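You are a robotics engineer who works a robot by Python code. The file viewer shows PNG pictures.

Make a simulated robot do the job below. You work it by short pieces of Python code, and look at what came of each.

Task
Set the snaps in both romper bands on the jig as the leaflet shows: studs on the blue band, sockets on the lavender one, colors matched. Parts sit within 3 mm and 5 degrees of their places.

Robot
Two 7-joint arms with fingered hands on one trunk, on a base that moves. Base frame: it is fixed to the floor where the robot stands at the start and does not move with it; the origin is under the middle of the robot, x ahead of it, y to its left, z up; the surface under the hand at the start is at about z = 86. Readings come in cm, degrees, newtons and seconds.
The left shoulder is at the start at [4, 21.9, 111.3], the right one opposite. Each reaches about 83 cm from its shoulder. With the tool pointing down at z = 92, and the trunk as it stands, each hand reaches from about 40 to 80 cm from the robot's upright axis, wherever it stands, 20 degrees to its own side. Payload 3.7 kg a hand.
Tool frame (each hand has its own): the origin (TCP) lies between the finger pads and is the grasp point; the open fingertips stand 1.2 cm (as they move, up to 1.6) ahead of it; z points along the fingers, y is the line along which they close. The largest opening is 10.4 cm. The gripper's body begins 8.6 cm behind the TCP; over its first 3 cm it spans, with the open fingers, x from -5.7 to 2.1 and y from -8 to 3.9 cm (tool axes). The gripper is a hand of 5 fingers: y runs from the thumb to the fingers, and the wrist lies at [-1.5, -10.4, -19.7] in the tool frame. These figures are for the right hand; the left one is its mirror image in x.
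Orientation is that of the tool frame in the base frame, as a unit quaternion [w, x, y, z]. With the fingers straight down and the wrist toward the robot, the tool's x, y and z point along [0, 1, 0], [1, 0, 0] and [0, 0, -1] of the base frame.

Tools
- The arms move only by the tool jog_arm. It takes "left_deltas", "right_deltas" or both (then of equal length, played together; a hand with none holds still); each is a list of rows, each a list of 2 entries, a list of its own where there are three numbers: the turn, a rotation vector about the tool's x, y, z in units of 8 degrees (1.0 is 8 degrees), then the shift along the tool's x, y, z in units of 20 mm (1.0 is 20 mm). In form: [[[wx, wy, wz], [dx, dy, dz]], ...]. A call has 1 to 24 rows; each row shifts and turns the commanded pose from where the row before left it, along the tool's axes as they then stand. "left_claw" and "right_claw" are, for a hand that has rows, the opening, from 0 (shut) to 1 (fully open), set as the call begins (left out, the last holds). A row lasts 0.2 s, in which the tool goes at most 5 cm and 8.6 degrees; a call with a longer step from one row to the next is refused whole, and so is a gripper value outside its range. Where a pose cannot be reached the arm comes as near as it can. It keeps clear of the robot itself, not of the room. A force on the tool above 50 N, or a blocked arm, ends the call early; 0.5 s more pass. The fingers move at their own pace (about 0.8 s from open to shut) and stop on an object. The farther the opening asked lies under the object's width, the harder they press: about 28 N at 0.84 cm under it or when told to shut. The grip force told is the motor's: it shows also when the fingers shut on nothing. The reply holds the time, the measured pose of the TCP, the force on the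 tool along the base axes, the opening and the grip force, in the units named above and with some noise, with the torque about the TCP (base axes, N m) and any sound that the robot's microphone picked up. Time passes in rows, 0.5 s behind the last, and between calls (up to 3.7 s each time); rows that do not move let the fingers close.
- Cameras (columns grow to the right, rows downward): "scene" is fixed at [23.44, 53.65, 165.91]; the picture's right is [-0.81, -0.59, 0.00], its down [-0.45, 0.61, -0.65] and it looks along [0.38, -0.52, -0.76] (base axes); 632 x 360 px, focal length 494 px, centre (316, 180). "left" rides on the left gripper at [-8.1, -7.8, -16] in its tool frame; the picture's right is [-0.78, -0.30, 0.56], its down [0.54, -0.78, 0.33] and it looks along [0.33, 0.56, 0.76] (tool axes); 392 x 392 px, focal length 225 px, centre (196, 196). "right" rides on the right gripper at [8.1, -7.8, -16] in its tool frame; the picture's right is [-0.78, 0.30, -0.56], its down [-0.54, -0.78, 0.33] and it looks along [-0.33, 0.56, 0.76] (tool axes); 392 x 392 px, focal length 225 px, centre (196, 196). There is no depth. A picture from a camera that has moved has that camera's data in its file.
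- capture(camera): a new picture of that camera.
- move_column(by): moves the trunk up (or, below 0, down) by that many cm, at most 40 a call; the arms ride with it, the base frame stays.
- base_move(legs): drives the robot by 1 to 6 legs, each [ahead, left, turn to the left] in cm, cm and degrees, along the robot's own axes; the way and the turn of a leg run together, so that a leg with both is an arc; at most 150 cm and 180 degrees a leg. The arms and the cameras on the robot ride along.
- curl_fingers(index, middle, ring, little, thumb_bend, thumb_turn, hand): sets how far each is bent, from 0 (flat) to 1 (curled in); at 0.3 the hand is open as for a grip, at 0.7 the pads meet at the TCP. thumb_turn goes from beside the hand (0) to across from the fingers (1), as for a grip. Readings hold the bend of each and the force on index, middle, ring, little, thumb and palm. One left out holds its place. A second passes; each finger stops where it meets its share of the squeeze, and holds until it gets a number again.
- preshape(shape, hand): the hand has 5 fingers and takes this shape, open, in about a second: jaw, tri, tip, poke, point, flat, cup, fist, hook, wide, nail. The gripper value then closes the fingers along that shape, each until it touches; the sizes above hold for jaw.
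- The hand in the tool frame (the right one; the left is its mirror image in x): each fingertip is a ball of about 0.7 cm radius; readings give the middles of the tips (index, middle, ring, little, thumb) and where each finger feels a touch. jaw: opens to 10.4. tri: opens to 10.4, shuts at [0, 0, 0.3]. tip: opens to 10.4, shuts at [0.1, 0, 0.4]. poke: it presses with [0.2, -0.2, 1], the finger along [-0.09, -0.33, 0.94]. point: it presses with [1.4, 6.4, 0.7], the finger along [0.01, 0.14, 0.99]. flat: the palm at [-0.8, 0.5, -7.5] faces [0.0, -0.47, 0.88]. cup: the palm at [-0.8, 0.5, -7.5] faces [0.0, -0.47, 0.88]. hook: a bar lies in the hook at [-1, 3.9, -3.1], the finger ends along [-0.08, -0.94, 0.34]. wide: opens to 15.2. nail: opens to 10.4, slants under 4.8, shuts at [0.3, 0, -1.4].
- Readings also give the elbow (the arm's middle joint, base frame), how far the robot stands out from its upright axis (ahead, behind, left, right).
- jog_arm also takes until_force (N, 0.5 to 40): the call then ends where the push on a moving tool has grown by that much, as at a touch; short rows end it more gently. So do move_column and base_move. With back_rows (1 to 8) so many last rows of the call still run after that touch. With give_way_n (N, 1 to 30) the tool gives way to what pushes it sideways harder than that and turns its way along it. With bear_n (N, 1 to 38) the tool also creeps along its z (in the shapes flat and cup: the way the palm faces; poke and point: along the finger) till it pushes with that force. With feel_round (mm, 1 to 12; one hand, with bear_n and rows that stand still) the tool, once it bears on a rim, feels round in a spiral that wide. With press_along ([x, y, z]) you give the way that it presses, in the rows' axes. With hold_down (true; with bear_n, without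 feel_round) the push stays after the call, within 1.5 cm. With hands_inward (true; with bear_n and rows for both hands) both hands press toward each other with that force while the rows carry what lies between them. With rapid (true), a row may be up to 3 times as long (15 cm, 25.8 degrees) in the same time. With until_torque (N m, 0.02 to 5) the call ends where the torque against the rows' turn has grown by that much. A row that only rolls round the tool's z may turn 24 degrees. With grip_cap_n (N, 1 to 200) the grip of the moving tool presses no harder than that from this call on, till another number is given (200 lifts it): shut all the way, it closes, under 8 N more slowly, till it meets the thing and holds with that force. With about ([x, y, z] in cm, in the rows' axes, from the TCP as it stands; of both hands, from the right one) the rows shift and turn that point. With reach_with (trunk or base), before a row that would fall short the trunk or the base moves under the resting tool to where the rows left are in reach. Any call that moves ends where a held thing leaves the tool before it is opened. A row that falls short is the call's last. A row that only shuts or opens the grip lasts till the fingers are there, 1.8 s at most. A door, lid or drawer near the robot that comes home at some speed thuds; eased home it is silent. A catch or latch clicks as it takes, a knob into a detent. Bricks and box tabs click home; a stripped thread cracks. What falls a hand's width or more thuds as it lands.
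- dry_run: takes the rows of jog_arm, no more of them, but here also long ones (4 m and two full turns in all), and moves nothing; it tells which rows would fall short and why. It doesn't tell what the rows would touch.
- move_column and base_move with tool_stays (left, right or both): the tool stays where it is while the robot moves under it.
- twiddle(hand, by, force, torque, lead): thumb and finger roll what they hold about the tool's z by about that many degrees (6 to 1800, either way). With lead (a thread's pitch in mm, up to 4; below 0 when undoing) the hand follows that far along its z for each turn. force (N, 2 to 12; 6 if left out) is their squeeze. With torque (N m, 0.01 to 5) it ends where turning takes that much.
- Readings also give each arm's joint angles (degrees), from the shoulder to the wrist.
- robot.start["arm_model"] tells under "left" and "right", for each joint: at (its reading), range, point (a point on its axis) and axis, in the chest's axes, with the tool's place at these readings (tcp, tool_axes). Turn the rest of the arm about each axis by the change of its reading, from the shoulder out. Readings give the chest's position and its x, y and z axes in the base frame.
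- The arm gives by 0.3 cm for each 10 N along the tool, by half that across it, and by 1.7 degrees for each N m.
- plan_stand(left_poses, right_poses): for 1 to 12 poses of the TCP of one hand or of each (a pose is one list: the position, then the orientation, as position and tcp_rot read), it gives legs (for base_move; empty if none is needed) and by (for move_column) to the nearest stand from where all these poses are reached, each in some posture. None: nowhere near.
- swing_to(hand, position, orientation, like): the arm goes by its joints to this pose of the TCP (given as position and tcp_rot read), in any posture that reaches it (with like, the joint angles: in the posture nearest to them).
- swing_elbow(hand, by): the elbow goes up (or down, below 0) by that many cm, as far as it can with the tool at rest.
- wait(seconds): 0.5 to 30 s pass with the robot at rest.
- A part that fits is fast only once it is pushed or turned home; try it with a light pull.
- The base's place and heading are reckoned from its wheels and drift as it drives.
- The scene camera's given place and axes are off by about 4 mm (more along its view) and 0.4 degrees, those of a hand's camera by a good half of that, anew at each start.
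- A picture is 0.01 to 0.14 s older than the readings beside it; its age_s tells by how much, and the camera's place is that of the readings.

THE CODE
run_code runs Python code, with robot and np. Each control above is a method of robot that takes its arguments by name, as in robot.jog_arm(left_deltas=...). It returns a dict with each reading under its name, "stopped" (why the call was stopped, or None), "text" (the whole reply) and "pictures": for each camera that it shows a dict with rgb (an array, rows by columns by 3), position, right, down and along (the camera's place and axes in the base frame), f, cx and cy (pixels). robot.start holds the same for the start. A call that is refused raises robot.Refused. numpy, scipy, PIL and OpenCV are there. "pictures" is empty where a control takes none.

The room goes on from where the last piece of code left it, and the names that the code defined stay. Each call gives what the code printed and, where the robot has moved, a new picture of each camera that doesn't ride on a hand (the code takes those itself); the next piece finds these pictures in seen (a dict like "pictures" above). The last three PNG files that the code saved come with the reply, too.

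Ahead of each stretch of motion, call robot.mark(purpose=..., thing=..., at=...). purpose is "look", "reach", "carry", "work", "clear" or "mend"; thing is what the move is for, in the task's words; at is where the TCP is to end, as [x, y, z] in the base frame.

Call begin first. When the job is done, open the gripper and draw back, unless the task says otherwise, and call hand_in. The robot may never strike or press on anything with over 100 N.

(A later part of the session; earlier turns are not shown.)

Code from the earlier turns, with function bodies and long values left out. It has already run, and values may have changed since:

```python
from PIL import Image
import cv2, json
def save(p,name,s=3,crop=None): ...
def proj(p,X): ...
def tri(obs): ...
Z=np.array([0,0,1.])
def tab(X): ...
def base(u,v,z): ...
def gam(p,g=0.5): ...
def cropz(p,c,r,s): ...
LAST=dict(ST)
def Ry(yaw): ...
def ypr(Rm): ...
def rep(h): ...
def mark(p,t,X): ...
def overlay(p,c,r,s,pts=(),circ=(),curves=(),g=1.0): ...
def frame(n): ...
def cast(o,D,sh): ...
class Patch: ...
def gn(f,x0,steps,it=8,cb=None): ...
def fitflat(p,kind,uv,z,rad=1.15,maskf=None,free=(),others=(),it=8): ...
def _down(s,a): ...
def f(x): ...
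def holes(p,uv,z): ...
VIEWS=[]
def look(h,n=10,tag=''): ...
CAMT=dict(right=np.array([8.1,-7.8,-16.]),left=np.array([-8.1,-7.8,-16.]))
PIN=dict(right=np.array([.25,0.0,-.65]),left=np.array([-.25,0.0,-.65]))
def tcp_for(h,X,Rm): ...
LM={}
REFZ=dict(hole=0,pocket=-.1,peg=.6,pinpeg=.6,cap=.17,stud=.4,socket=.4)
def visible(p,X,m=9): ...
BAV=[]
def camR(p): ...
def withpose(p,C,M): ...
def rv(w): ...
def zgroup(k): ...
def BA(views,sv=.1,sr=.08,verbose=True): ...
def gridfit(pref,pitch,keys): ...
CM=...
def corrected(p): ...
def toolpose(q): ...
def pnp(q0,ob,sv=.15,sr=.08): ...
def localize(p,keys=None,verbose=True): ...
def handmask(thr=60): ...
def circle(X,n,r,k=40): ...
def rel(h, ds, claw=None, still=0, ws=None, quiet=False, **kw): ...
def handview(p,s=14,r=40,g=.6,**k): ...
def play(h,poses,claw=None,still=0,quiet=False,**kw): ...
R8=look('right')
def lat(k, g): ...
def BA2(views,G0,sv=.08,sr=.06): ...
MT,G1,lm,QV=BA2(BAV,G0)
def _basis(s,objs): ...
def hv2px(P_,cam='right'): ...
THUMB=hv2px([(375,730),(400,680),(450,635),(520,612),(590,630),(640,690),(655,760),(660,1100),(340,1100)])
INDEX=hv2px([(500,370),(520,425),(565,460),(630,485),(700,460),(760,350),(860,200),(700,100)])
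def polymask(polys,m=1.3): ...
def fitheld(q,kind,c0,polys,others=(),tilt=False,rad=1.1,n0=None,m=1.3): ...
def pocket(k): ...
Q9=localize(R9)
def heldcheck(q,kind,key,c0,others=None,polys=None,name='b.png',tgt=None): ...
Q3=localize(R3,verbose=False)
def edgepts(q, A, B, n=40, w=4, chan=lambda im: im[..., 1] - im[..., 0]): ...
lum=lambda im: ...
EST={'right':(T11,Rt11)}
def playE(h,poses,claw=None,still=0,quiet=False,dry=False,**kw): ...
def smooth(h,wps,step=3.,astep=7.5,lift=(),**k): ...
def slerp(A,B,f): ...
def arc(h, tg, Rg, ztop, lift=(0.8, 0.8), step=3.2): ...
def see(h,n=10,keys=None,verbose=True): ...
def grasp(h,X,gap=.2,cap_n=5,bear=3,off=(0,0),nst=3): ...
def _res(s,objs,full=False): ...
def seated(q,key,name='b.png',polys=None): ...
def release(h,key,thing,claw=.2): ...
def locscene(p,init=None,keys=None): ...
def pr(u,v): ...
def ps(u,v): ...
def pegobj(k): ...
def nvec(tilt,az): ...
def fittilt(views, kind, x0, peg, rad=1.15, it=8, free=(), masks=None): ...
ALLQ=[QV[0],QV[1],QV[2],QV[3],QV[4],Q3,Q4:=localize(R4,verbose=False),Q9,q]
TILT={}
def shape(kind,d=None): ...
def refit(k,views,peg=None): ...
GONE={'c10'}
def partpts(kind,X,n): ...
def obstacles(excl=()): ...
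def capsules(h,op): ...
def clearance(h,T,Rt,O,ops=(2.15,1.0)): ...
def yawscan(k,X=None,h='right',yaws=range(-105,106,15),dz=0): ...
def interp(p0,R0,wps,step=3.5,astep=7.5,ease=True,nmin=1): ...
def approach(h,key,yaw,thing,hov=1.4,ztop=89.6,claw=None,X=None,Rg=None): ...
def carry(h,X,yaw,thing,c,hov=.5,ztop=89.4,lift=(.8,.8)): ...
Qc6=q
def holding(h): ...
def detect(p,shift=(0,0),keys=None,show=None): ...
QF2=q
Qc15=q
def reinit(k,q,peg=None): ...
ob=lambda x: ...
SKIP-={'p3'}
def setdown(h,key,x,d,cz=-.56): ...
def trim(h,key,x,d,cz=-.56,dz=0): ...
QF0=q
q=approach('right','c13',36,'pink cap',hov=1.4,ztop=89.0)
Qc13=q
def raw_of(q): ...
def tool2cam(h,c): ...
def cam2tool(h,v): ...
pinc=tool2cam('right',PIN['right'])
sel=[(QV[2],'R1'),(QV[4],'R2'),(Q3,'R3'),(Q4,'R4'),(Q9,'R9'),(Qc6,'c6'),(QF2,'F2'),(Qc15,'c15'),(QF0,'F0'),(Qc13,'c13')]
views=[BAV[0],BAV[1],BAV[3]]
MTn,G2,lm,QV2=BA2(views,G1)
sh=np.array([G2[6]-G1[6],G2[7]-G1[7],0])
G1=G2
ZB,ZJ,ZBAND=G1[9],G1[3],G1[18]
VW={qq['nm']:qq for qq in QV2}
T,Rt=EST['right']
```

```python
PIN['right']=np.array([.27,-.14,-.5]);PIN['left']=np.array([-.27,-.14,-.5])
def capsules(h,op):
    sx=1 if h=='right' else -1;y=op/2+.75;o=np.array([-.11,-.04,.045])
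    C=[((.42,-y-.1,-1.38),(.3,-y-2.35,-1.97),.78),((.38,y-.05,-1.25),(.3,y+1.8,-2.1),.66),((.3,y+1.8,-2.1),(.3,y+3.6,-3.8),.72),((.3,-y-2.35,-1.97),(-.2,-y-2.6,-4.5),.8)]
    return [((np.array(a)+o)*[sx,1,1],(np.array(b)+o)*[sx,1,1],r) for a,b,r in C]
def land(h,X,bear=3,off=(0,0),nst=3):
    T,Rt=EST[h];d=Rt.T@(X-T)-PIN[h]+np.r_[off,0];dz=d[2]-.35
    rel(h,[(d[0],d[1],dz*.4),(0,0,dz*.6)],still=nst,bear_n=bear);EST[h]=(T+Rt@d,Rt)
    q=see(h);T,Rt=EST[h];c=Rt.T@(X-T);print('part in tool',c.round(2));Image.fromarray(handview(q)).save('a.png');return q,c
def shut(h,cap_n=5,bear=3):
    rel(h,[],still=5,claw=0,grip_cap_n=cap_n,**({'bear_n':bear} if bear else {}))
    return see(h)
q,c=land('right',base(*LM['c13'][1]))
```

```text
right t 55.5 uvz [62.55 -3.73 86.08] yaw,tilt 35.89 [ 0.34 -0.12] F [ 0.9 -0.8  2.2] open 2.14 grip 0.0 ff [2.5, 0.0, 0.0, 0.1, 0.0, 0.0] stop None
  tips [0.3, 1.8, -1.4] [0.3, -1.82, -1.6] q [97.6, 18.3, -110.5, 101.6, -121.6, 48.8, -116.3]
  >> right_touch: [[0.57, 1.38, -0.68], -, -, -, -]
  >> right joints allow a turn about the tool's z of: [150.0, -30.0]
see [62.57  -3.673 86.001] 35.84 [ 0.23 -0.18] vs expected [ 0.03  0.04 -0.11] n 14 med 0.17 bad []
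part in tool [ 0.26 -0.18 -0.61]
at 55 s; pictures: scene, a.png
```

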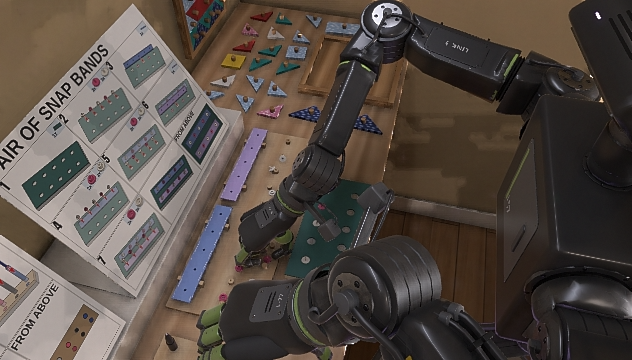

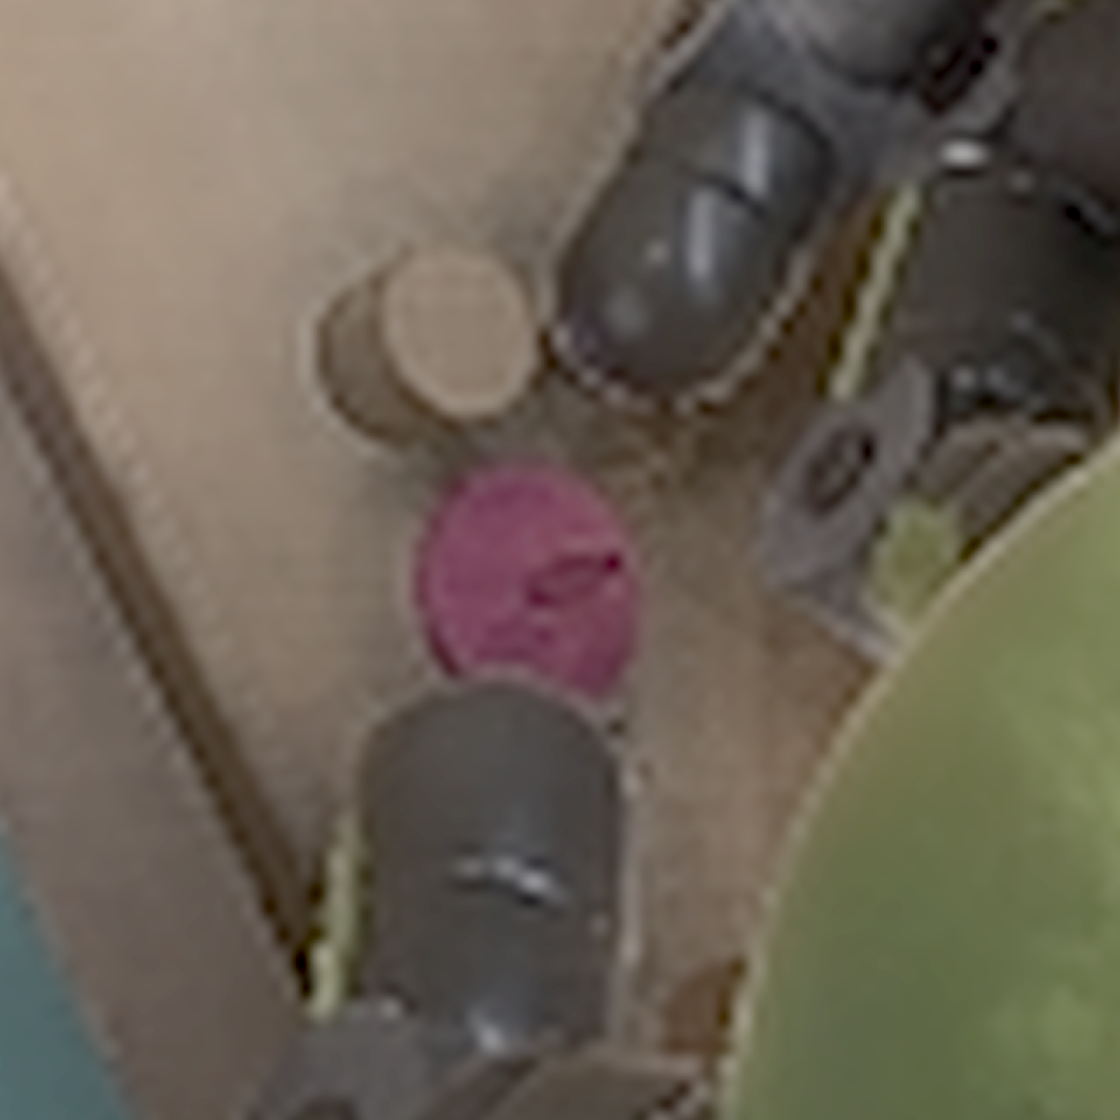

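```python
rel('right',[],still=3,bear_n=5)
if LAST['right_finger forces'][4]>.4:
    q=shut('right',bear=4);print(fitheld(q,'cap',(.27,-.14,-.5),[THUMB+[0,.5],INDEX],tilt=True)[:2])
else: q=see('right')
Image.fromarray(handview(q)).save('a.png');print(LAST['right_bend'])
```

```text
right t 56.6 uvz [62.6 -3.7 86.1] yaw,tilt 35.89 [0.48 0.06] F [ 1.2 -0.9  6.4] open 2.03 grip 0.1 ff [5.9, 0.0, 0.1, 0.1, 0.0, 0.0] stop None
  tips [0.25, 1.69, -1.36] [0.3, -1.82, -1.6] q [97.4, 18.4, -110.4, 101.6, -121.9, 48.6, -116.2]
  >> right_touch: [[0.61, 1.49, -0.7], -, -, -, -]
  >> right joints allow a turn about the tool's z of: [150.0, -30.0]
see [62.604 -3.633 86.013] 35.86 [ 0.4  -0.01] vs expected [0.03 0.04 0.01] n 14 med 0.23 bad ['q6']
[0.72, 0.93, 0.95, 0.96, 0.5, 1.0]
at 57 s; pictures: scene, a.png
```

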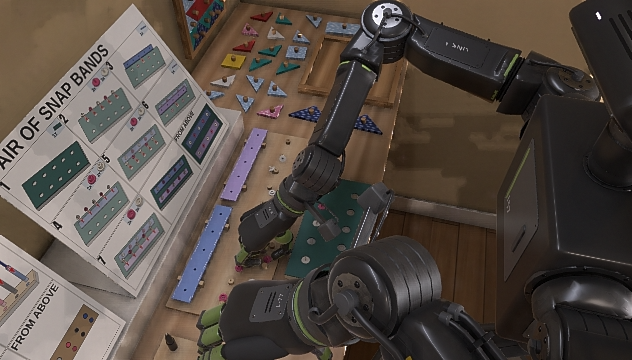

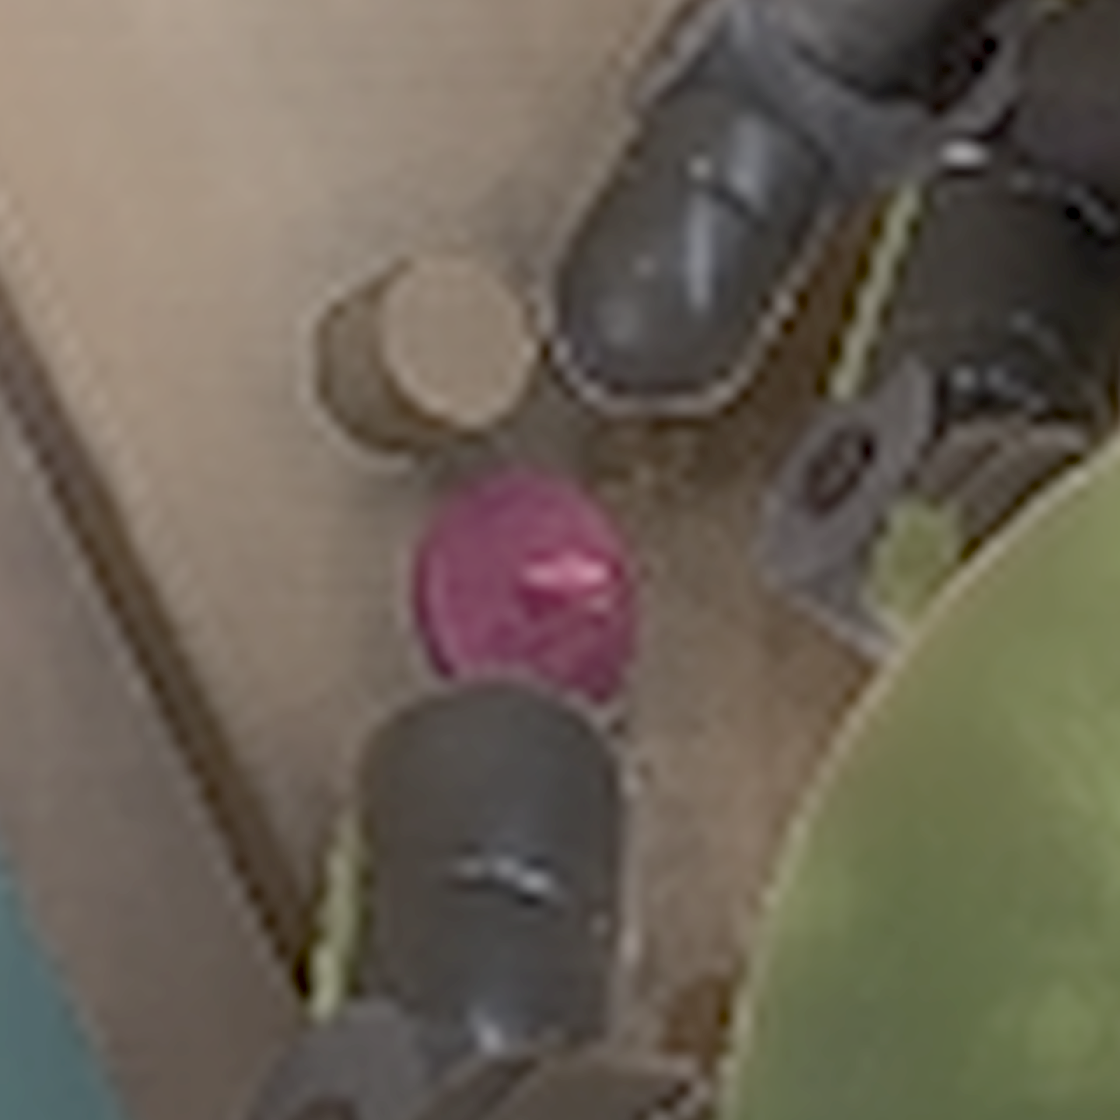

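```python
rel('right',[(0,-.04,0)],ws=[(-1.6,0,0)],still=2,bear_n=3,about=[.3,1.3,-.55])
q=shut('right');print(fitheld(q,'cap',(.27,-.14,-.5),[THUMB+[0,.5],INDEX],tilt=True)[:2])
Image.fromarray(handview(q)).save('a.png');print(LAST['right_bend'])
```

```text
right t 57.3 uvz [62.54 -3.71 86.13] yaw,tilt 35.89 [1.51 1.  ] F [ 1.2 -0.9  4.8] open 2.02 grip 0.0 ff [4.8, 0.1, 0.1, 0.0, 0.0, 0.0] stop None
  tips [0.16, 1.86, -1.25] [0.3, -1.82, -1.6] q [97.0, 19.2, -110.3, 102.8, -124.4, 48.3, -114.5]
  >> right_touch: [[0.57, 1.26, -0.54], -, -, -, -]
  >> right joints allow a turn about the tool's z of: [160.0, -20.0]
right t 59.1 uvz [62.43 -3.71 86.07] yaw,tilt 35.89 [1.3  0.73] F [-0.7 -0.4  3.5] open 0.96 grip 5.1 ff [6.1, 0.1, 0.0, 0.1, 6.7, 0.1] stop None
  tips [0.44, 1.1, -1.36] [0.29, -1.48, -1.47] q [97.2, 19.2, -110.3, 102.9, -124.0, 48.5, -114.7]
  >> right_touch: [[0.18, 0.61, -0.73], -, -, -, [0.4, -0.89, -1.0]]
  >> right joints allow a turn about the tool's z of: [160.0, -20.0]
see [62.492 -3.714 86.064] 35.9 [1.21 0.79] vs expected [-0.11 -0.08  0.05] n 14 med 0.16 bad []
(array([ 0.18734927, -0.18136888,  0.1495942 ,  0.08807074]), np.float64(5.367492307400985))
[0.74, 0.99, 1.0, 1.0, 0.5, 1.0]
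at 59 s; pictures: scene, a.png
```

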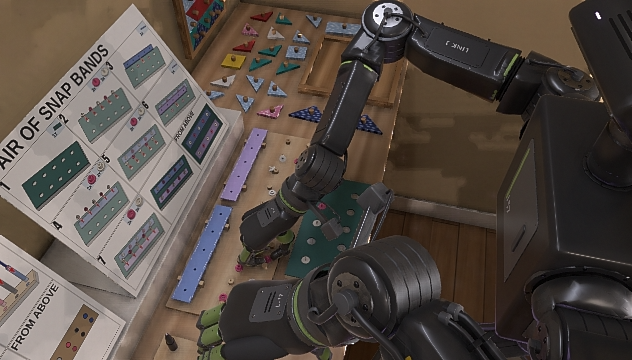

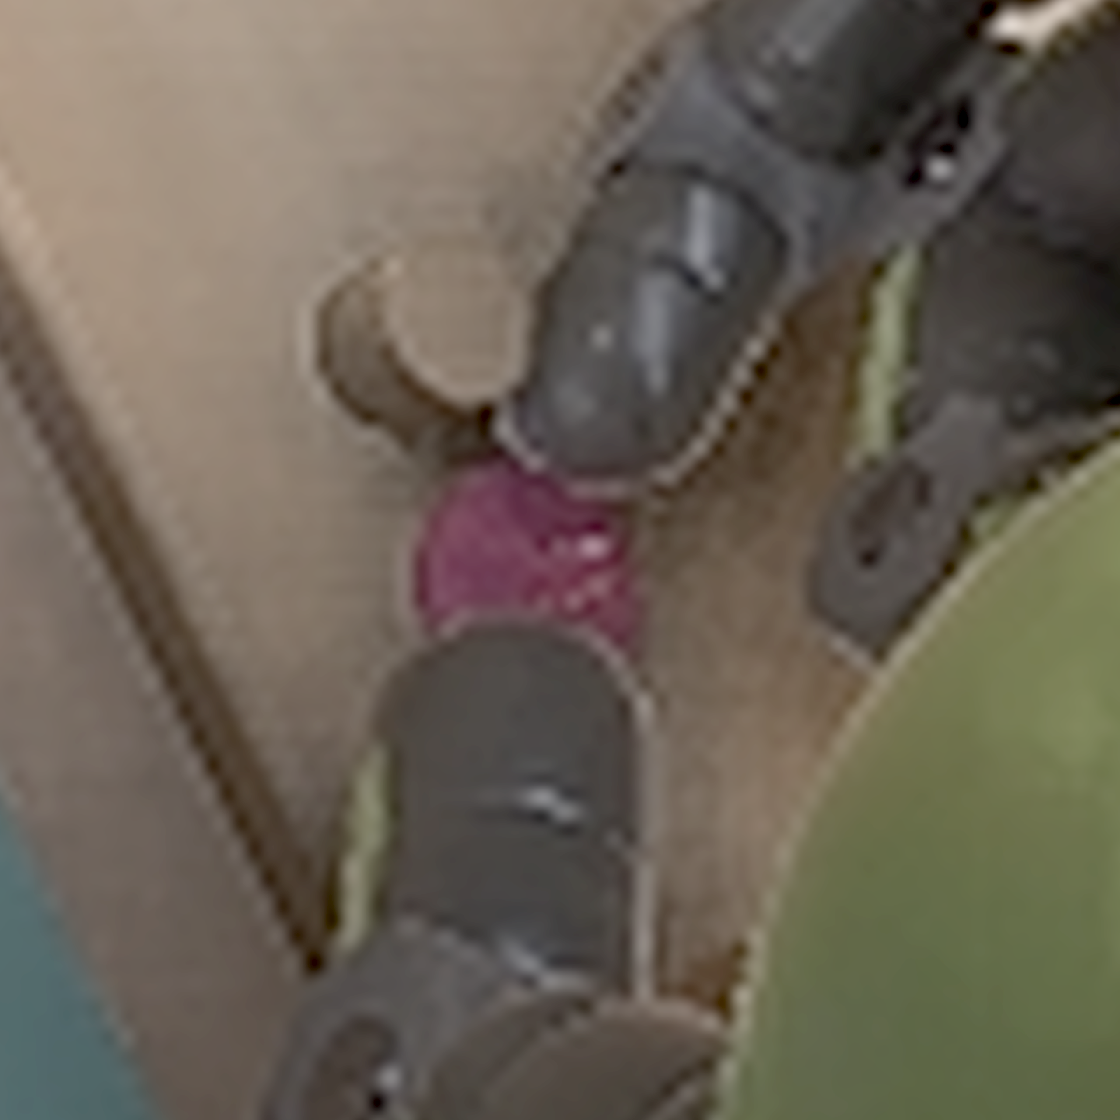

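```python
GONE.add('c13');SKIP-={'p2'};SKIP|={'s3'}
q=carry('right',base(*LM['F1'][1]),15,'pink cap',(.22,-.15,-.5),ztop=88.8)
T,Rt=EST['right'];Texp=base(*LM['F1'][1])+Z*.5-Ry(15)@np.array((.22,-.15,-.5))
SKIP.add('F1');x,d=heldcheck(q,'cap','F1',(.22,-.15,-.5),name='a.png')
def setdown(h,key,x,d,cz=-.5,drift=np.zeros(3)):
    d=d-.5*drift
    rel(h,[(d[0],d[1],max(d[2]-.12,0)*.5),(0,0,max(d[2]-.12,0)*.5)],still=2,bear_n=1.2)
    q=see(h);T,Rt=EST[h];print('jig top in tool',T[2]-ZJ)
    return heldcheck(q,'cap',key,(*x,cz))
if holding('right') and np.hypot(*d[:2])<.5: x,d=setdown('right','F1',x,d,drift=Rt.T@(Texp-T))
```

```text
right t 60.8 uvz [55.47 -9.31 87.39] yaw,tilt 15.17 [ 0.32 -0.02] F [-0.4  0.4 -0.2] open 0.93 grip 5.3 ff [3.9, 0.0, 0.1, 0.1, 5.1, 0.1] stop None
  tips [0.44, 1.1, -1.36] [0.29, -1.48, -1.47] q [99.2, 24.5, -109.4, 123.7, -130.8, 71.8, -84.8]
  >> right_touch: [[0.18, 0.57, -0.77], -, -, -, [0.19, -0.86, -0.94]]
  >> right joints allow a turn about the tool's z of: [290.0, -50.0]
see [55.43  -9.237 87.346] 15.04 [0.2  0.02] vs expected [-0.03 -0.09 -0.11] n 19 med 0.15 bad ['s14', 's12', 'k1']
held [ 0.271 -0.166] 4.8 tilted fit [ 0.245 -0.112  0.045 -0.077] 4.7 to target (tool) [0.032 0.068 0.388]
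right t 61.8 uvz [55.6  -9.08 87.03] yaw,tilt 15.17 [ 0.31 -0.18] F [ 1.2 -0.   2.2] open 0.94 grip 5.1 ff [6.5, 0.0, 0.1, 0.0, 5.6, 0.1] stop None
  tips [0.43, 1.12, -1.41] [0.29, -1.48, -1.47] q [98.7, 24.3, -109.7, 123.2, -131.3, 71.6, -84.7]
  >> right_touch: [[0.2, 0.82, -0.71], -, -, -, [0.19, -0.9, -0.91]]
  >> right joints allow a turn about the tool's z of: [290.0, -50.0]
see [55.541 -9.17  86.968] 15.08 [ 0.23 -0.07] vs expected [ 0.11  0.07 -0.38] n 19 med 0.1 bad []
jig top in tool -0.4893969158473368
held [ 0.229 -0.149] 4.2 tilted fit [ 0.224 -0.072  0.029 -0.152] 4.0 to target (tool) [ 0.037 -0.073  0.009]
at 62 s; pictures: scene, a.png, b.png
```

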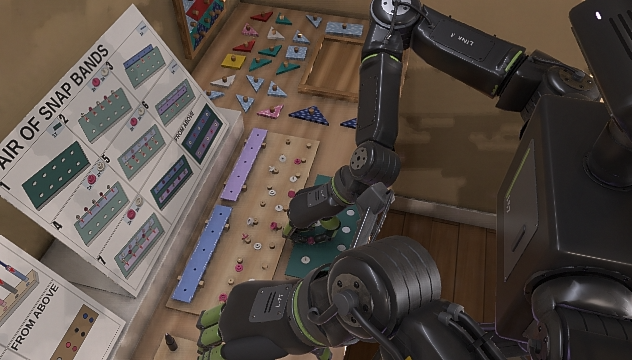

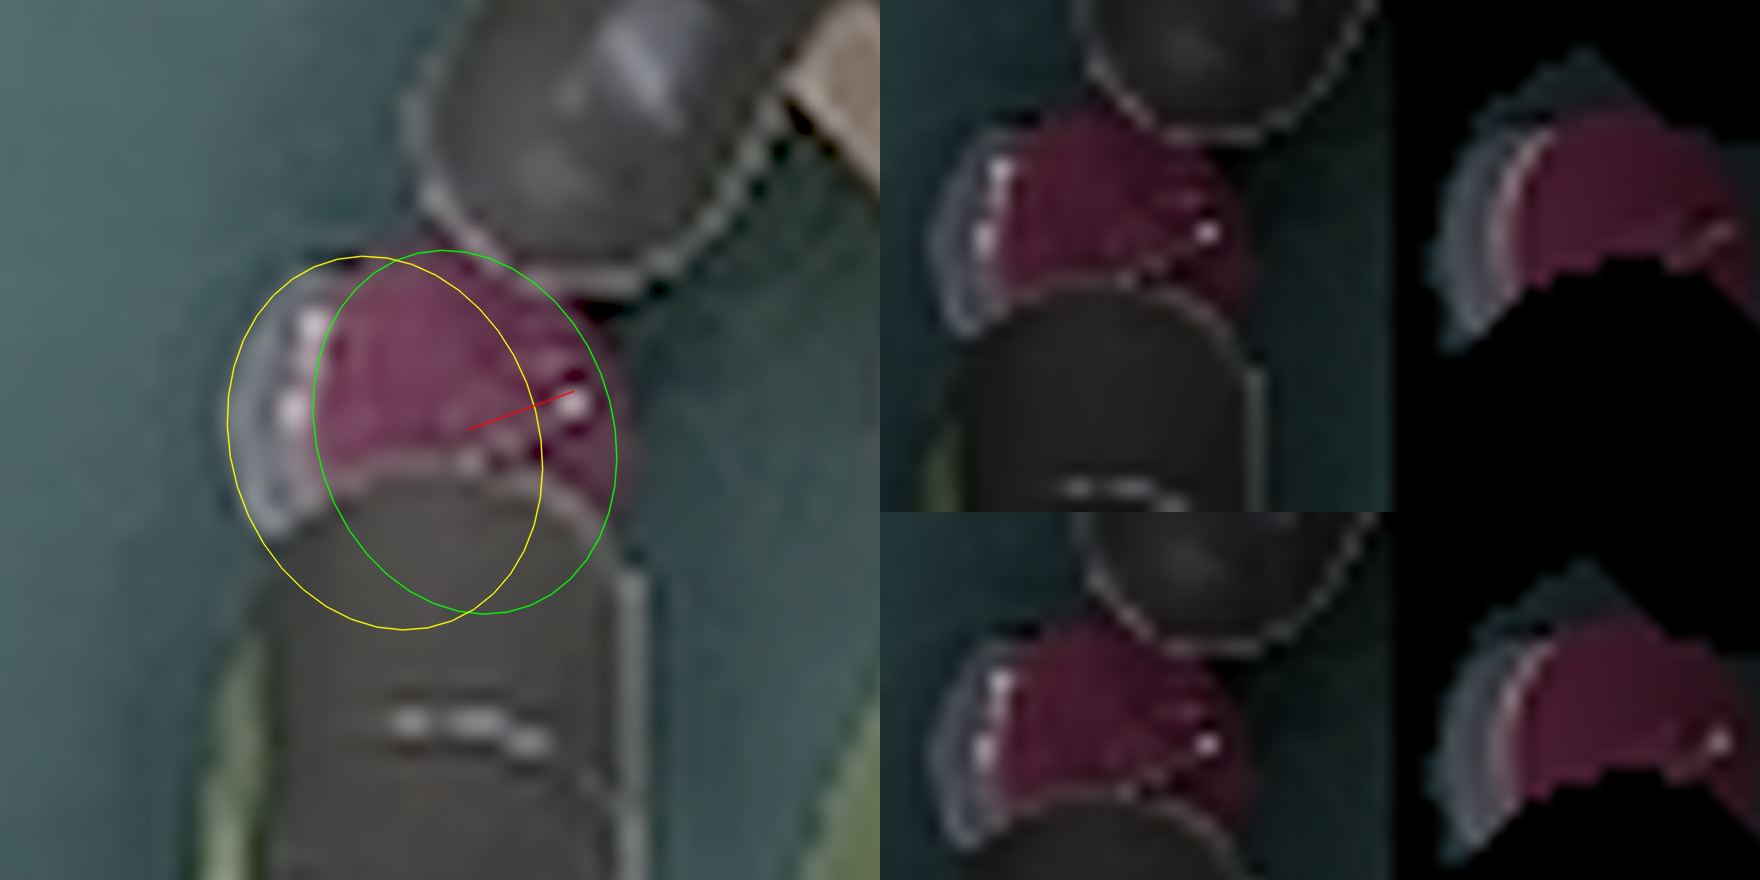

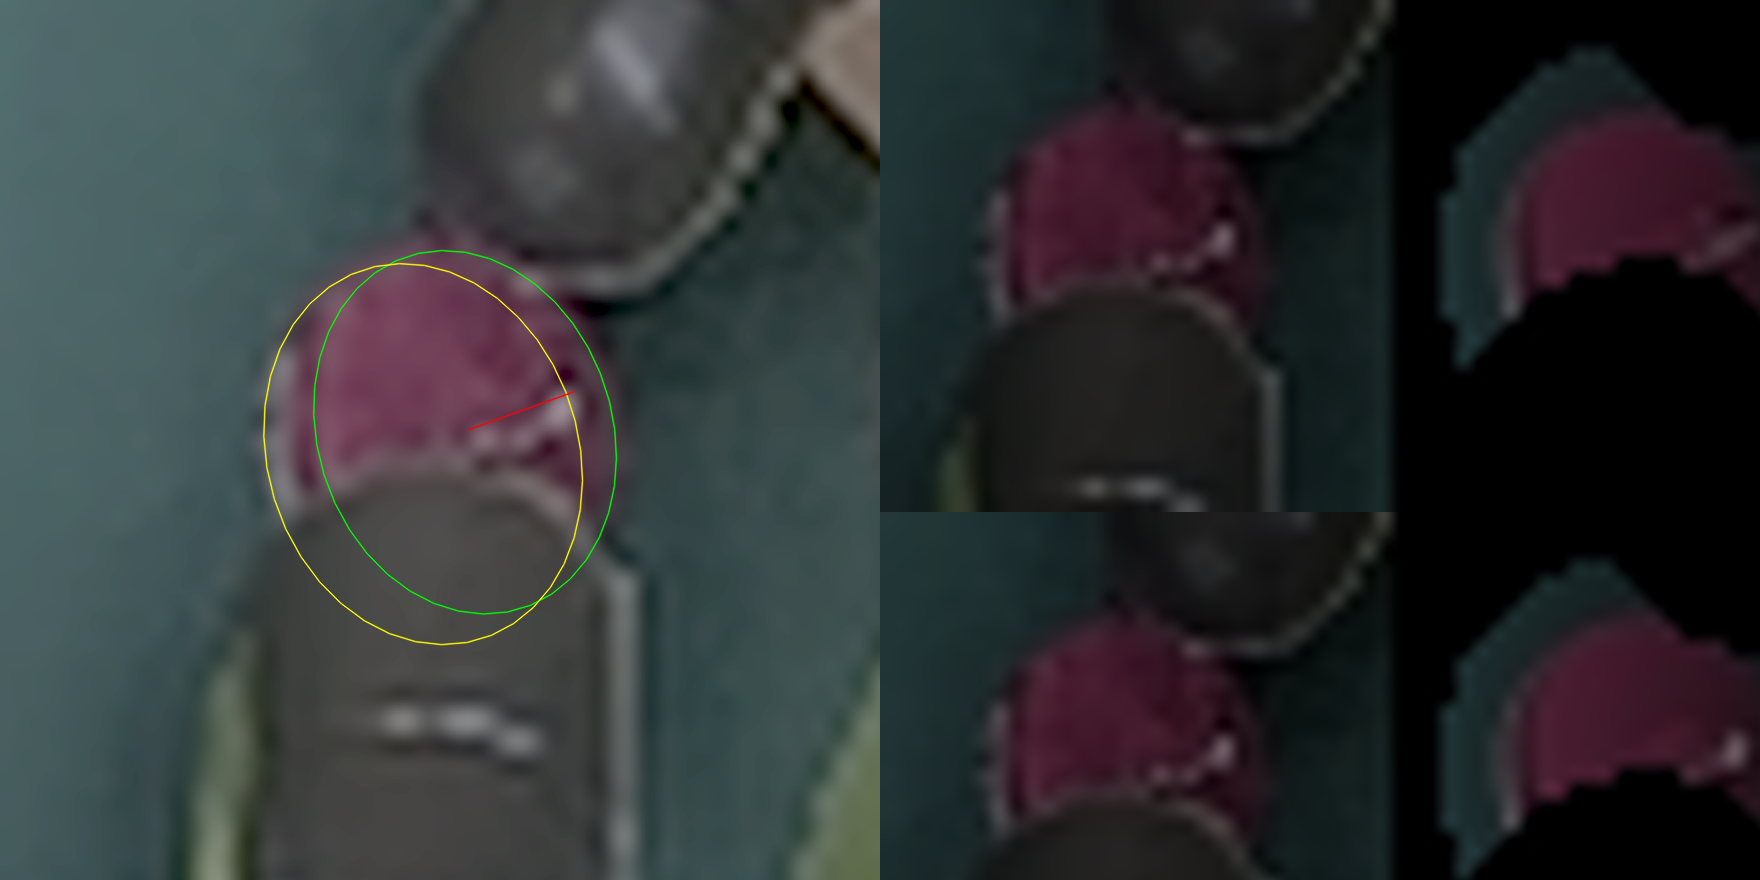

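```python
x,d=trim('right','F1',x,np.array([.025,-.07,0]),cz=-.52,dz=-.02)
if np.hypot(*d[:2])<.045: q=release('right','F1','pink cap')
```

```text
right t 62.6 uvz [55.41 -9.25 87.12] yaw,tilt 15.22 [ 0.15 -0.17] F [-0.   0.4  0.2] open 0.94 grip 5.4 ff [5.0, 0.0, 0.1, 0.0, 5.6, 0.1] stop None
  tips [0.43, 1.12, -1.41] [0.29, -1.48, -1.47] q [98.8, 24.4, -109.7, 123.5, -131.3, 71.7, -84.7]
  >> right_touch: [[0.18, 0.7, -0.75], -, -, -, [0.21, -0.89, -0.83]]
  >> right joints allow a turn about the tool's z of: [290.0, -50.0]
see [55.422 -9.212 86.975] 15.15 [ 0.14 -0.07] vs expected [-0.12 -0.04  0.01] n 19 med 0.17 bad []
jig top in tool -0.4825726337227678
held [ 0.22  -0.158] 4.3 tilted fit [ 0.219 -0.143  0.005 -0.017] 4.3 to target (tool) [0.055 0.062 0.037]
at 63 s; pictures: scene, a.png
```

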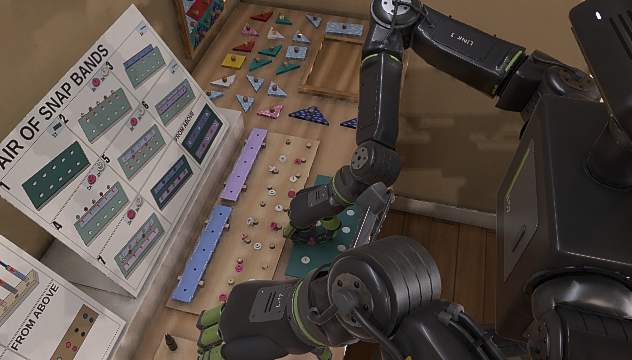

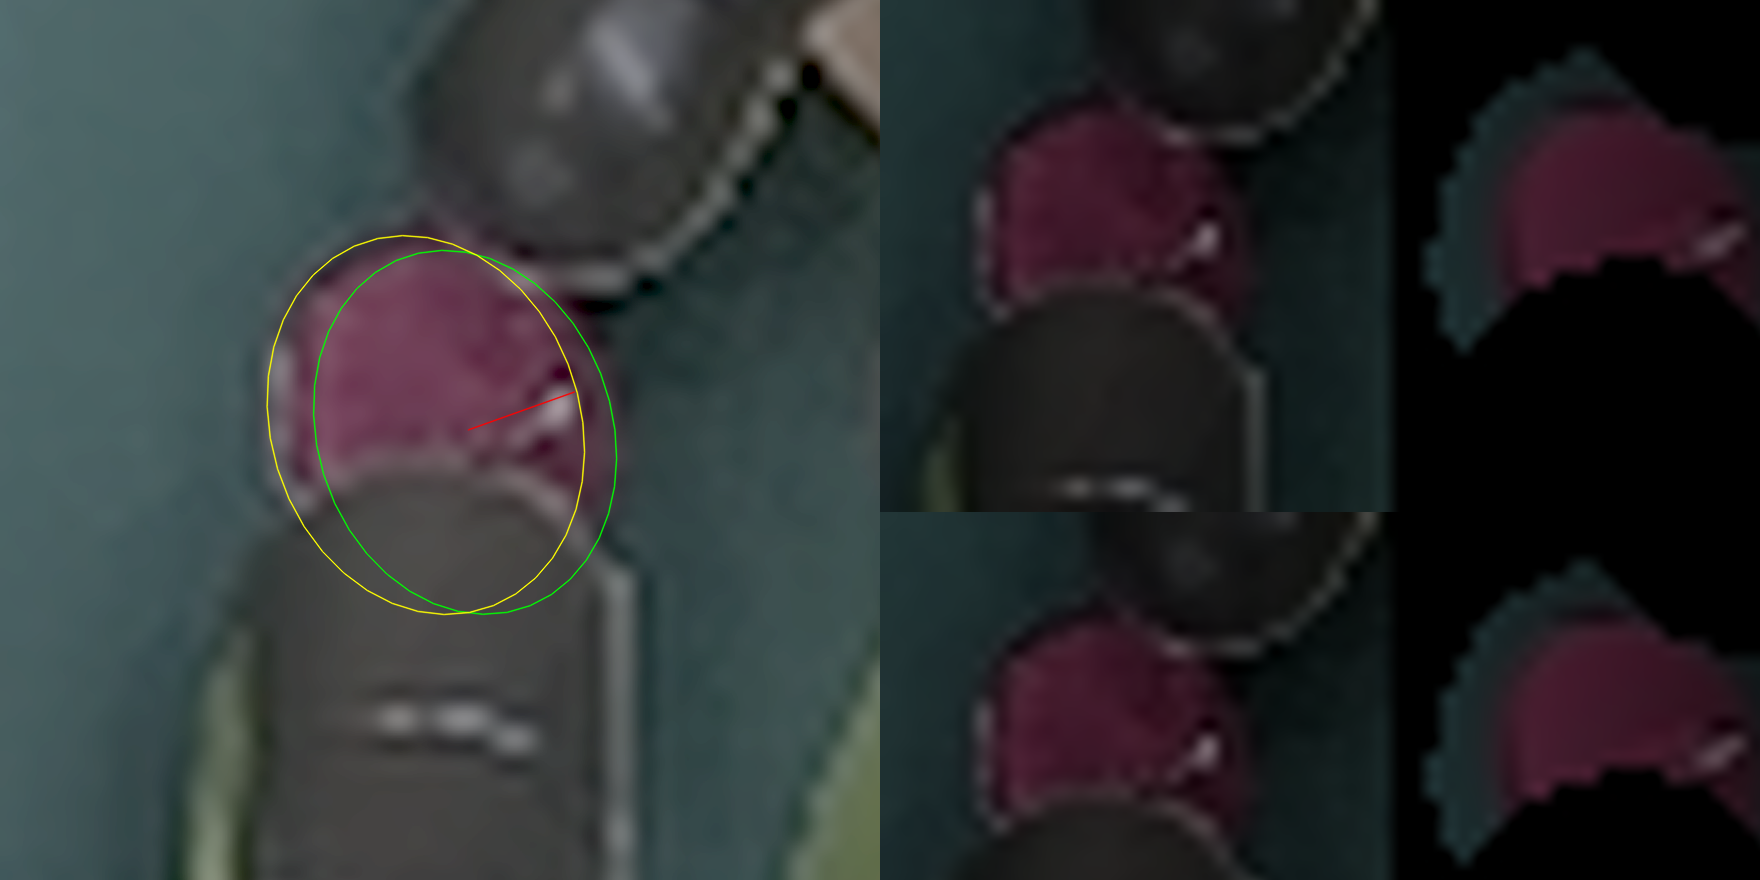

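```python
rel('right',[(.05,.05,0)],still=1)
q=see('right');x,d=heldcheck(q,'cap','F1',(*x,-.52),name='a.png')
if np.hypot(*d[:2])<.045: q=release('right','F1','pink cap')
```

```text
right t 63.3 uvz [55.42 -9.21 87.13] yaw,tilt 15.07 [ 0.08 -0.09] F [-0.4  0.6  1. ] open 0.94 grip 5.3 ff [4.4, 0.1, 0.0, 0.0, 5.4, 0.1] stop None
  tips [0.34, 1.16, -1.3] [0.29, -1.48, -1.47] q [98.8, 24.2, -109.7, 123.4, -131.2, 71.8, -84.7]
  >> right_touch: [[0.08, 0.57, -0.8], -, -, -, [0.19, -0.89, -0.87]]
  >> right joints allow a turn about the tool's z of: [290.0, -50.0]
see [55.422 -9.172 86.986] 15.12 [ 0.14 -0.09] vs expected [0.   0.04 0.01] n 19 med 0.11 bad []
held [ 0.258 -0.132] 4.3 tilted fit [ 0.23  -0.132  0.057 -0.016] 4.3 to target (tool) [-0.02   0.024  0.048]
right t 64.8 uvz [55.35 -9.06 87.03] yaw,tilt 15.17 [ 0.15 -0.17] F [ 0.8 -0.3  0. ] open 2.14 grip 0.1 ff [0.0, 0.0, 0.0, 0.0, 0.0, 0.0] stop None
  tips [0.27, 1.81, -1.33] [0.25, -1.88, -1.49] q [98.8, 24.2, -109.6, 123.4, -131.2, 71.8, -84.7]
  >> right joints allow a turn about the tool's z of: [290.0, -50.0]
see [55.424 -9.154 86.983] 15.13 [ 0.16 -0.1 ] vs expected [ 0.    0.02 -0.  ] n 19 med 0.14 bad []
F1 seated fit uv offset [-0.013 -0.026] 4.1
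at 65 s; pictures: scene, a.png, b.png
```

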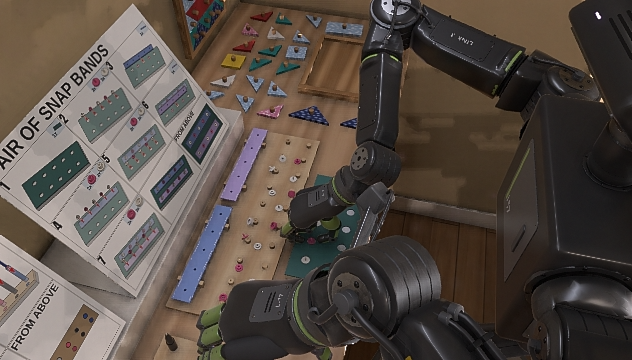

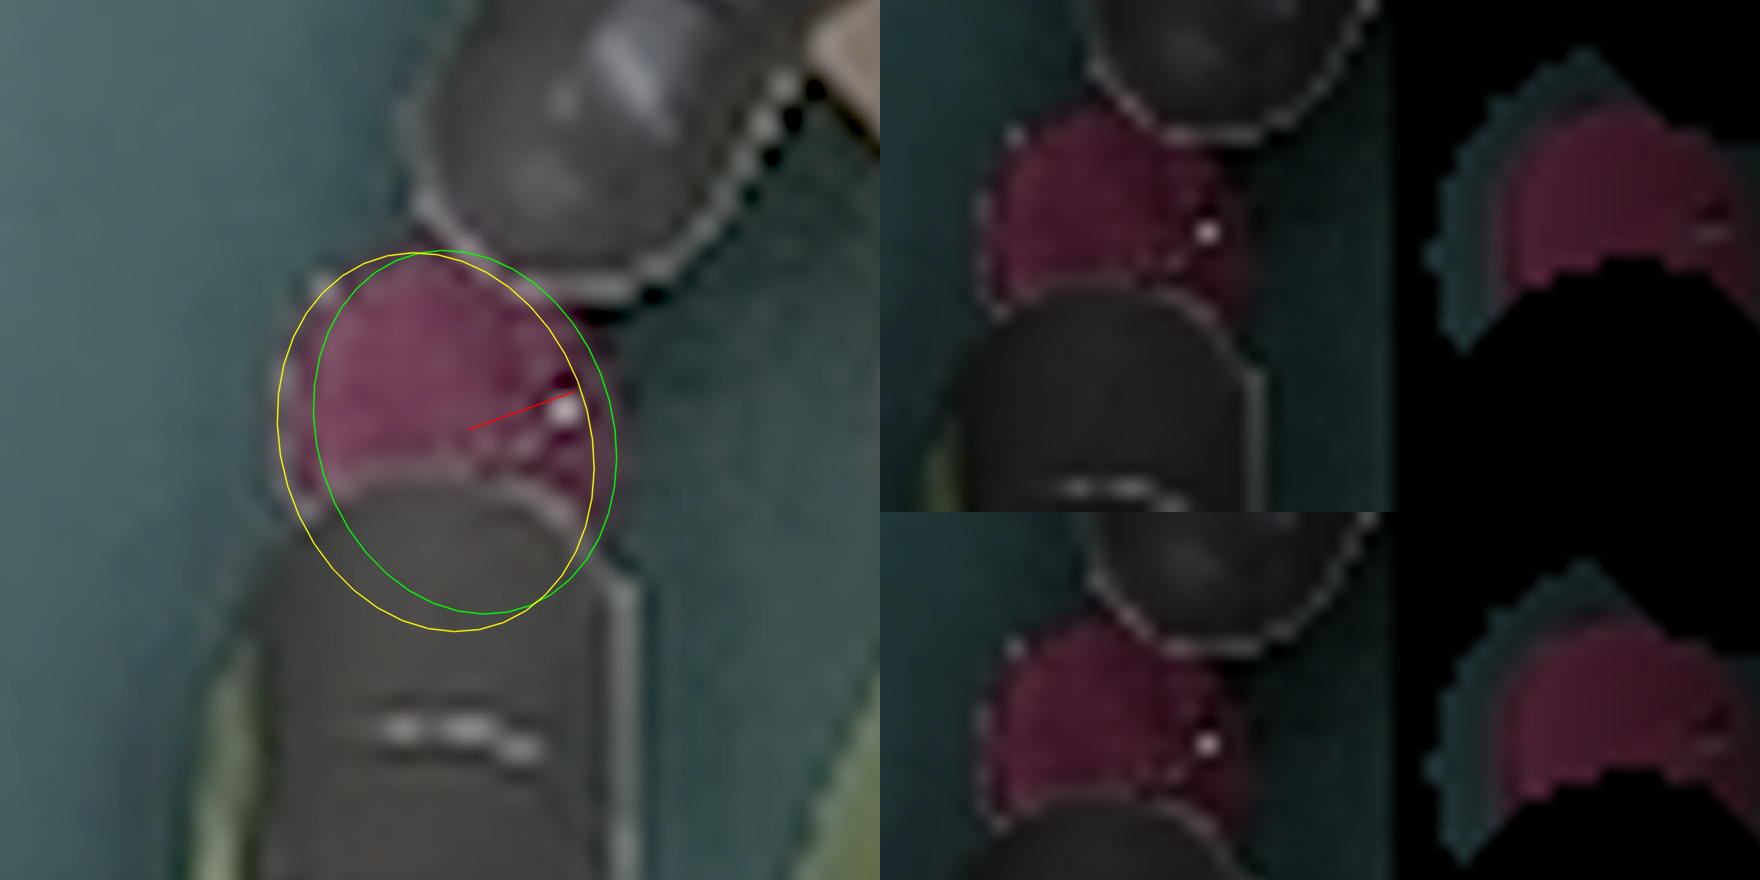

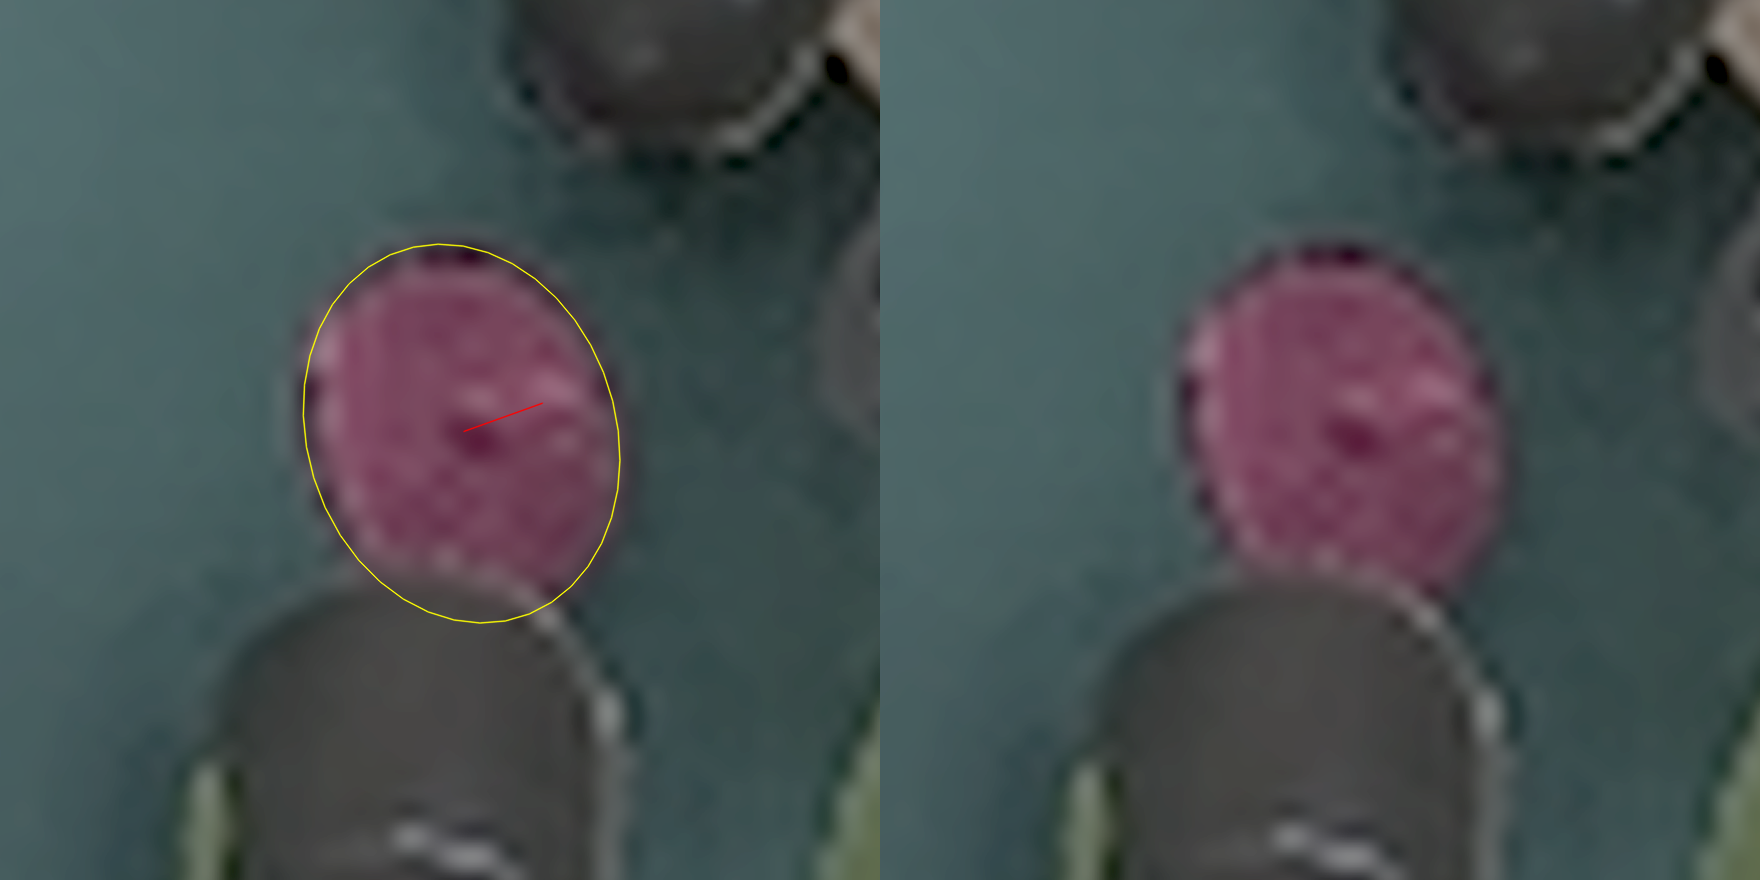

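```python
QF1=q
def p4(q,u,v): return (q,(u+.5)/4-.5,(v+.5)/4-.5)
Q8n=localize(R8,verbose=False)
for nm,o in [('stand top corner',[p4(VW['R4'],862,418),p4(VW['R3'],1067,565),p4(Q8n,928,103)]),('stand bottom corner',[p4(VW['R4'],733,553),p4(Q8n,831,244),p4(VW['R2'],833,717)]),('leaflet corner',[p4(VW['R4'],668,331),p4(VW['R3'],950,408),p4(VW['R2'],833,525)]),
  ('lav corner NR',[p4(VW['R4'],830,742),p4(Q8n,905,349)]),('lav corner FR',[p4(VW['R4'],785,611),p4(Q8n,872,265)]),('lav NL',[p4(VW['R3'],129,174),p4(VW['R2'],135,369),p4(Q8n,157,190)]),('lav FL',[p4(VW['R3'],241,108),p4(VW['R2'],223,301),p4(Q8n,118,45)])]:
    X,e=tri(o);print(nm,tab(X).round(2),e)
print(LM['B2'],LM['L2'])
def linesov(q,segs,s=4):
    o=np.ascontiguousarray(cropz(gam(q,.7),(195.5,195.5),196,s))
    for A,B,col in segs:
        P_=np.array([A+(B-A)*t for t in np.linspace(0,1,60)]);P_=P_[(P_-q['position'])@q['along']>2]
        cv2.polylines(o,[np.round(((proj(q,P_)+.5)*s-.5)*16).astype(np.int32)],False,col,1,cv2.LINE_AA,4)
    return o
save(q,'b.png',4)
Image.fromarray(cropz(gam(VW['c15'],.7),(190,110),60,14)).save('a.png')
```

```text
stand top corner [ 78.08 -35.78  91.62] [array([ 0.05, -0.72]), array([-0.15, -0.47]), array([0.21, 0.94])]
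stand bottom corner [ 77.8  -35.6   86.38] [array([0.71, 0.09]), array([-0.44, -0.14]), array([-0.09,  0.01])]
leaflet corner [ 78.65 -30.49  92.36] [array([-0.71,  0.02]), array([ 1.16, -0.24]), array([-0.6 ,  0.34])]
lav corner NR [ 71.91 -34.92  87.98] [array([0.07, 0.02]), array([-0.05, -0.01])]
lav corner FR [ 75.3  -35.06  87.96] [array([0.25, 0.07]), array([-0.18, -0.05])]
lav NL [ 72.05 -14.25  87.97] [array([ 0.28, -0.29]), array([-0.15,  0.24]), array([-0.09,  0.04])]
lav FL [ 75.38 -14.27  88.03] [array([-0.31, -0.15]), array([0.25, 0.16]), array([-0.05, -0.1 ])]
['hole', array([73.82988871, -2.02715192, 87.996946  ])] ['hole', array([ 73.65630851, -24.62818668,  87.996946  ])]
at 65 s; pictures: b.png, a.png
```

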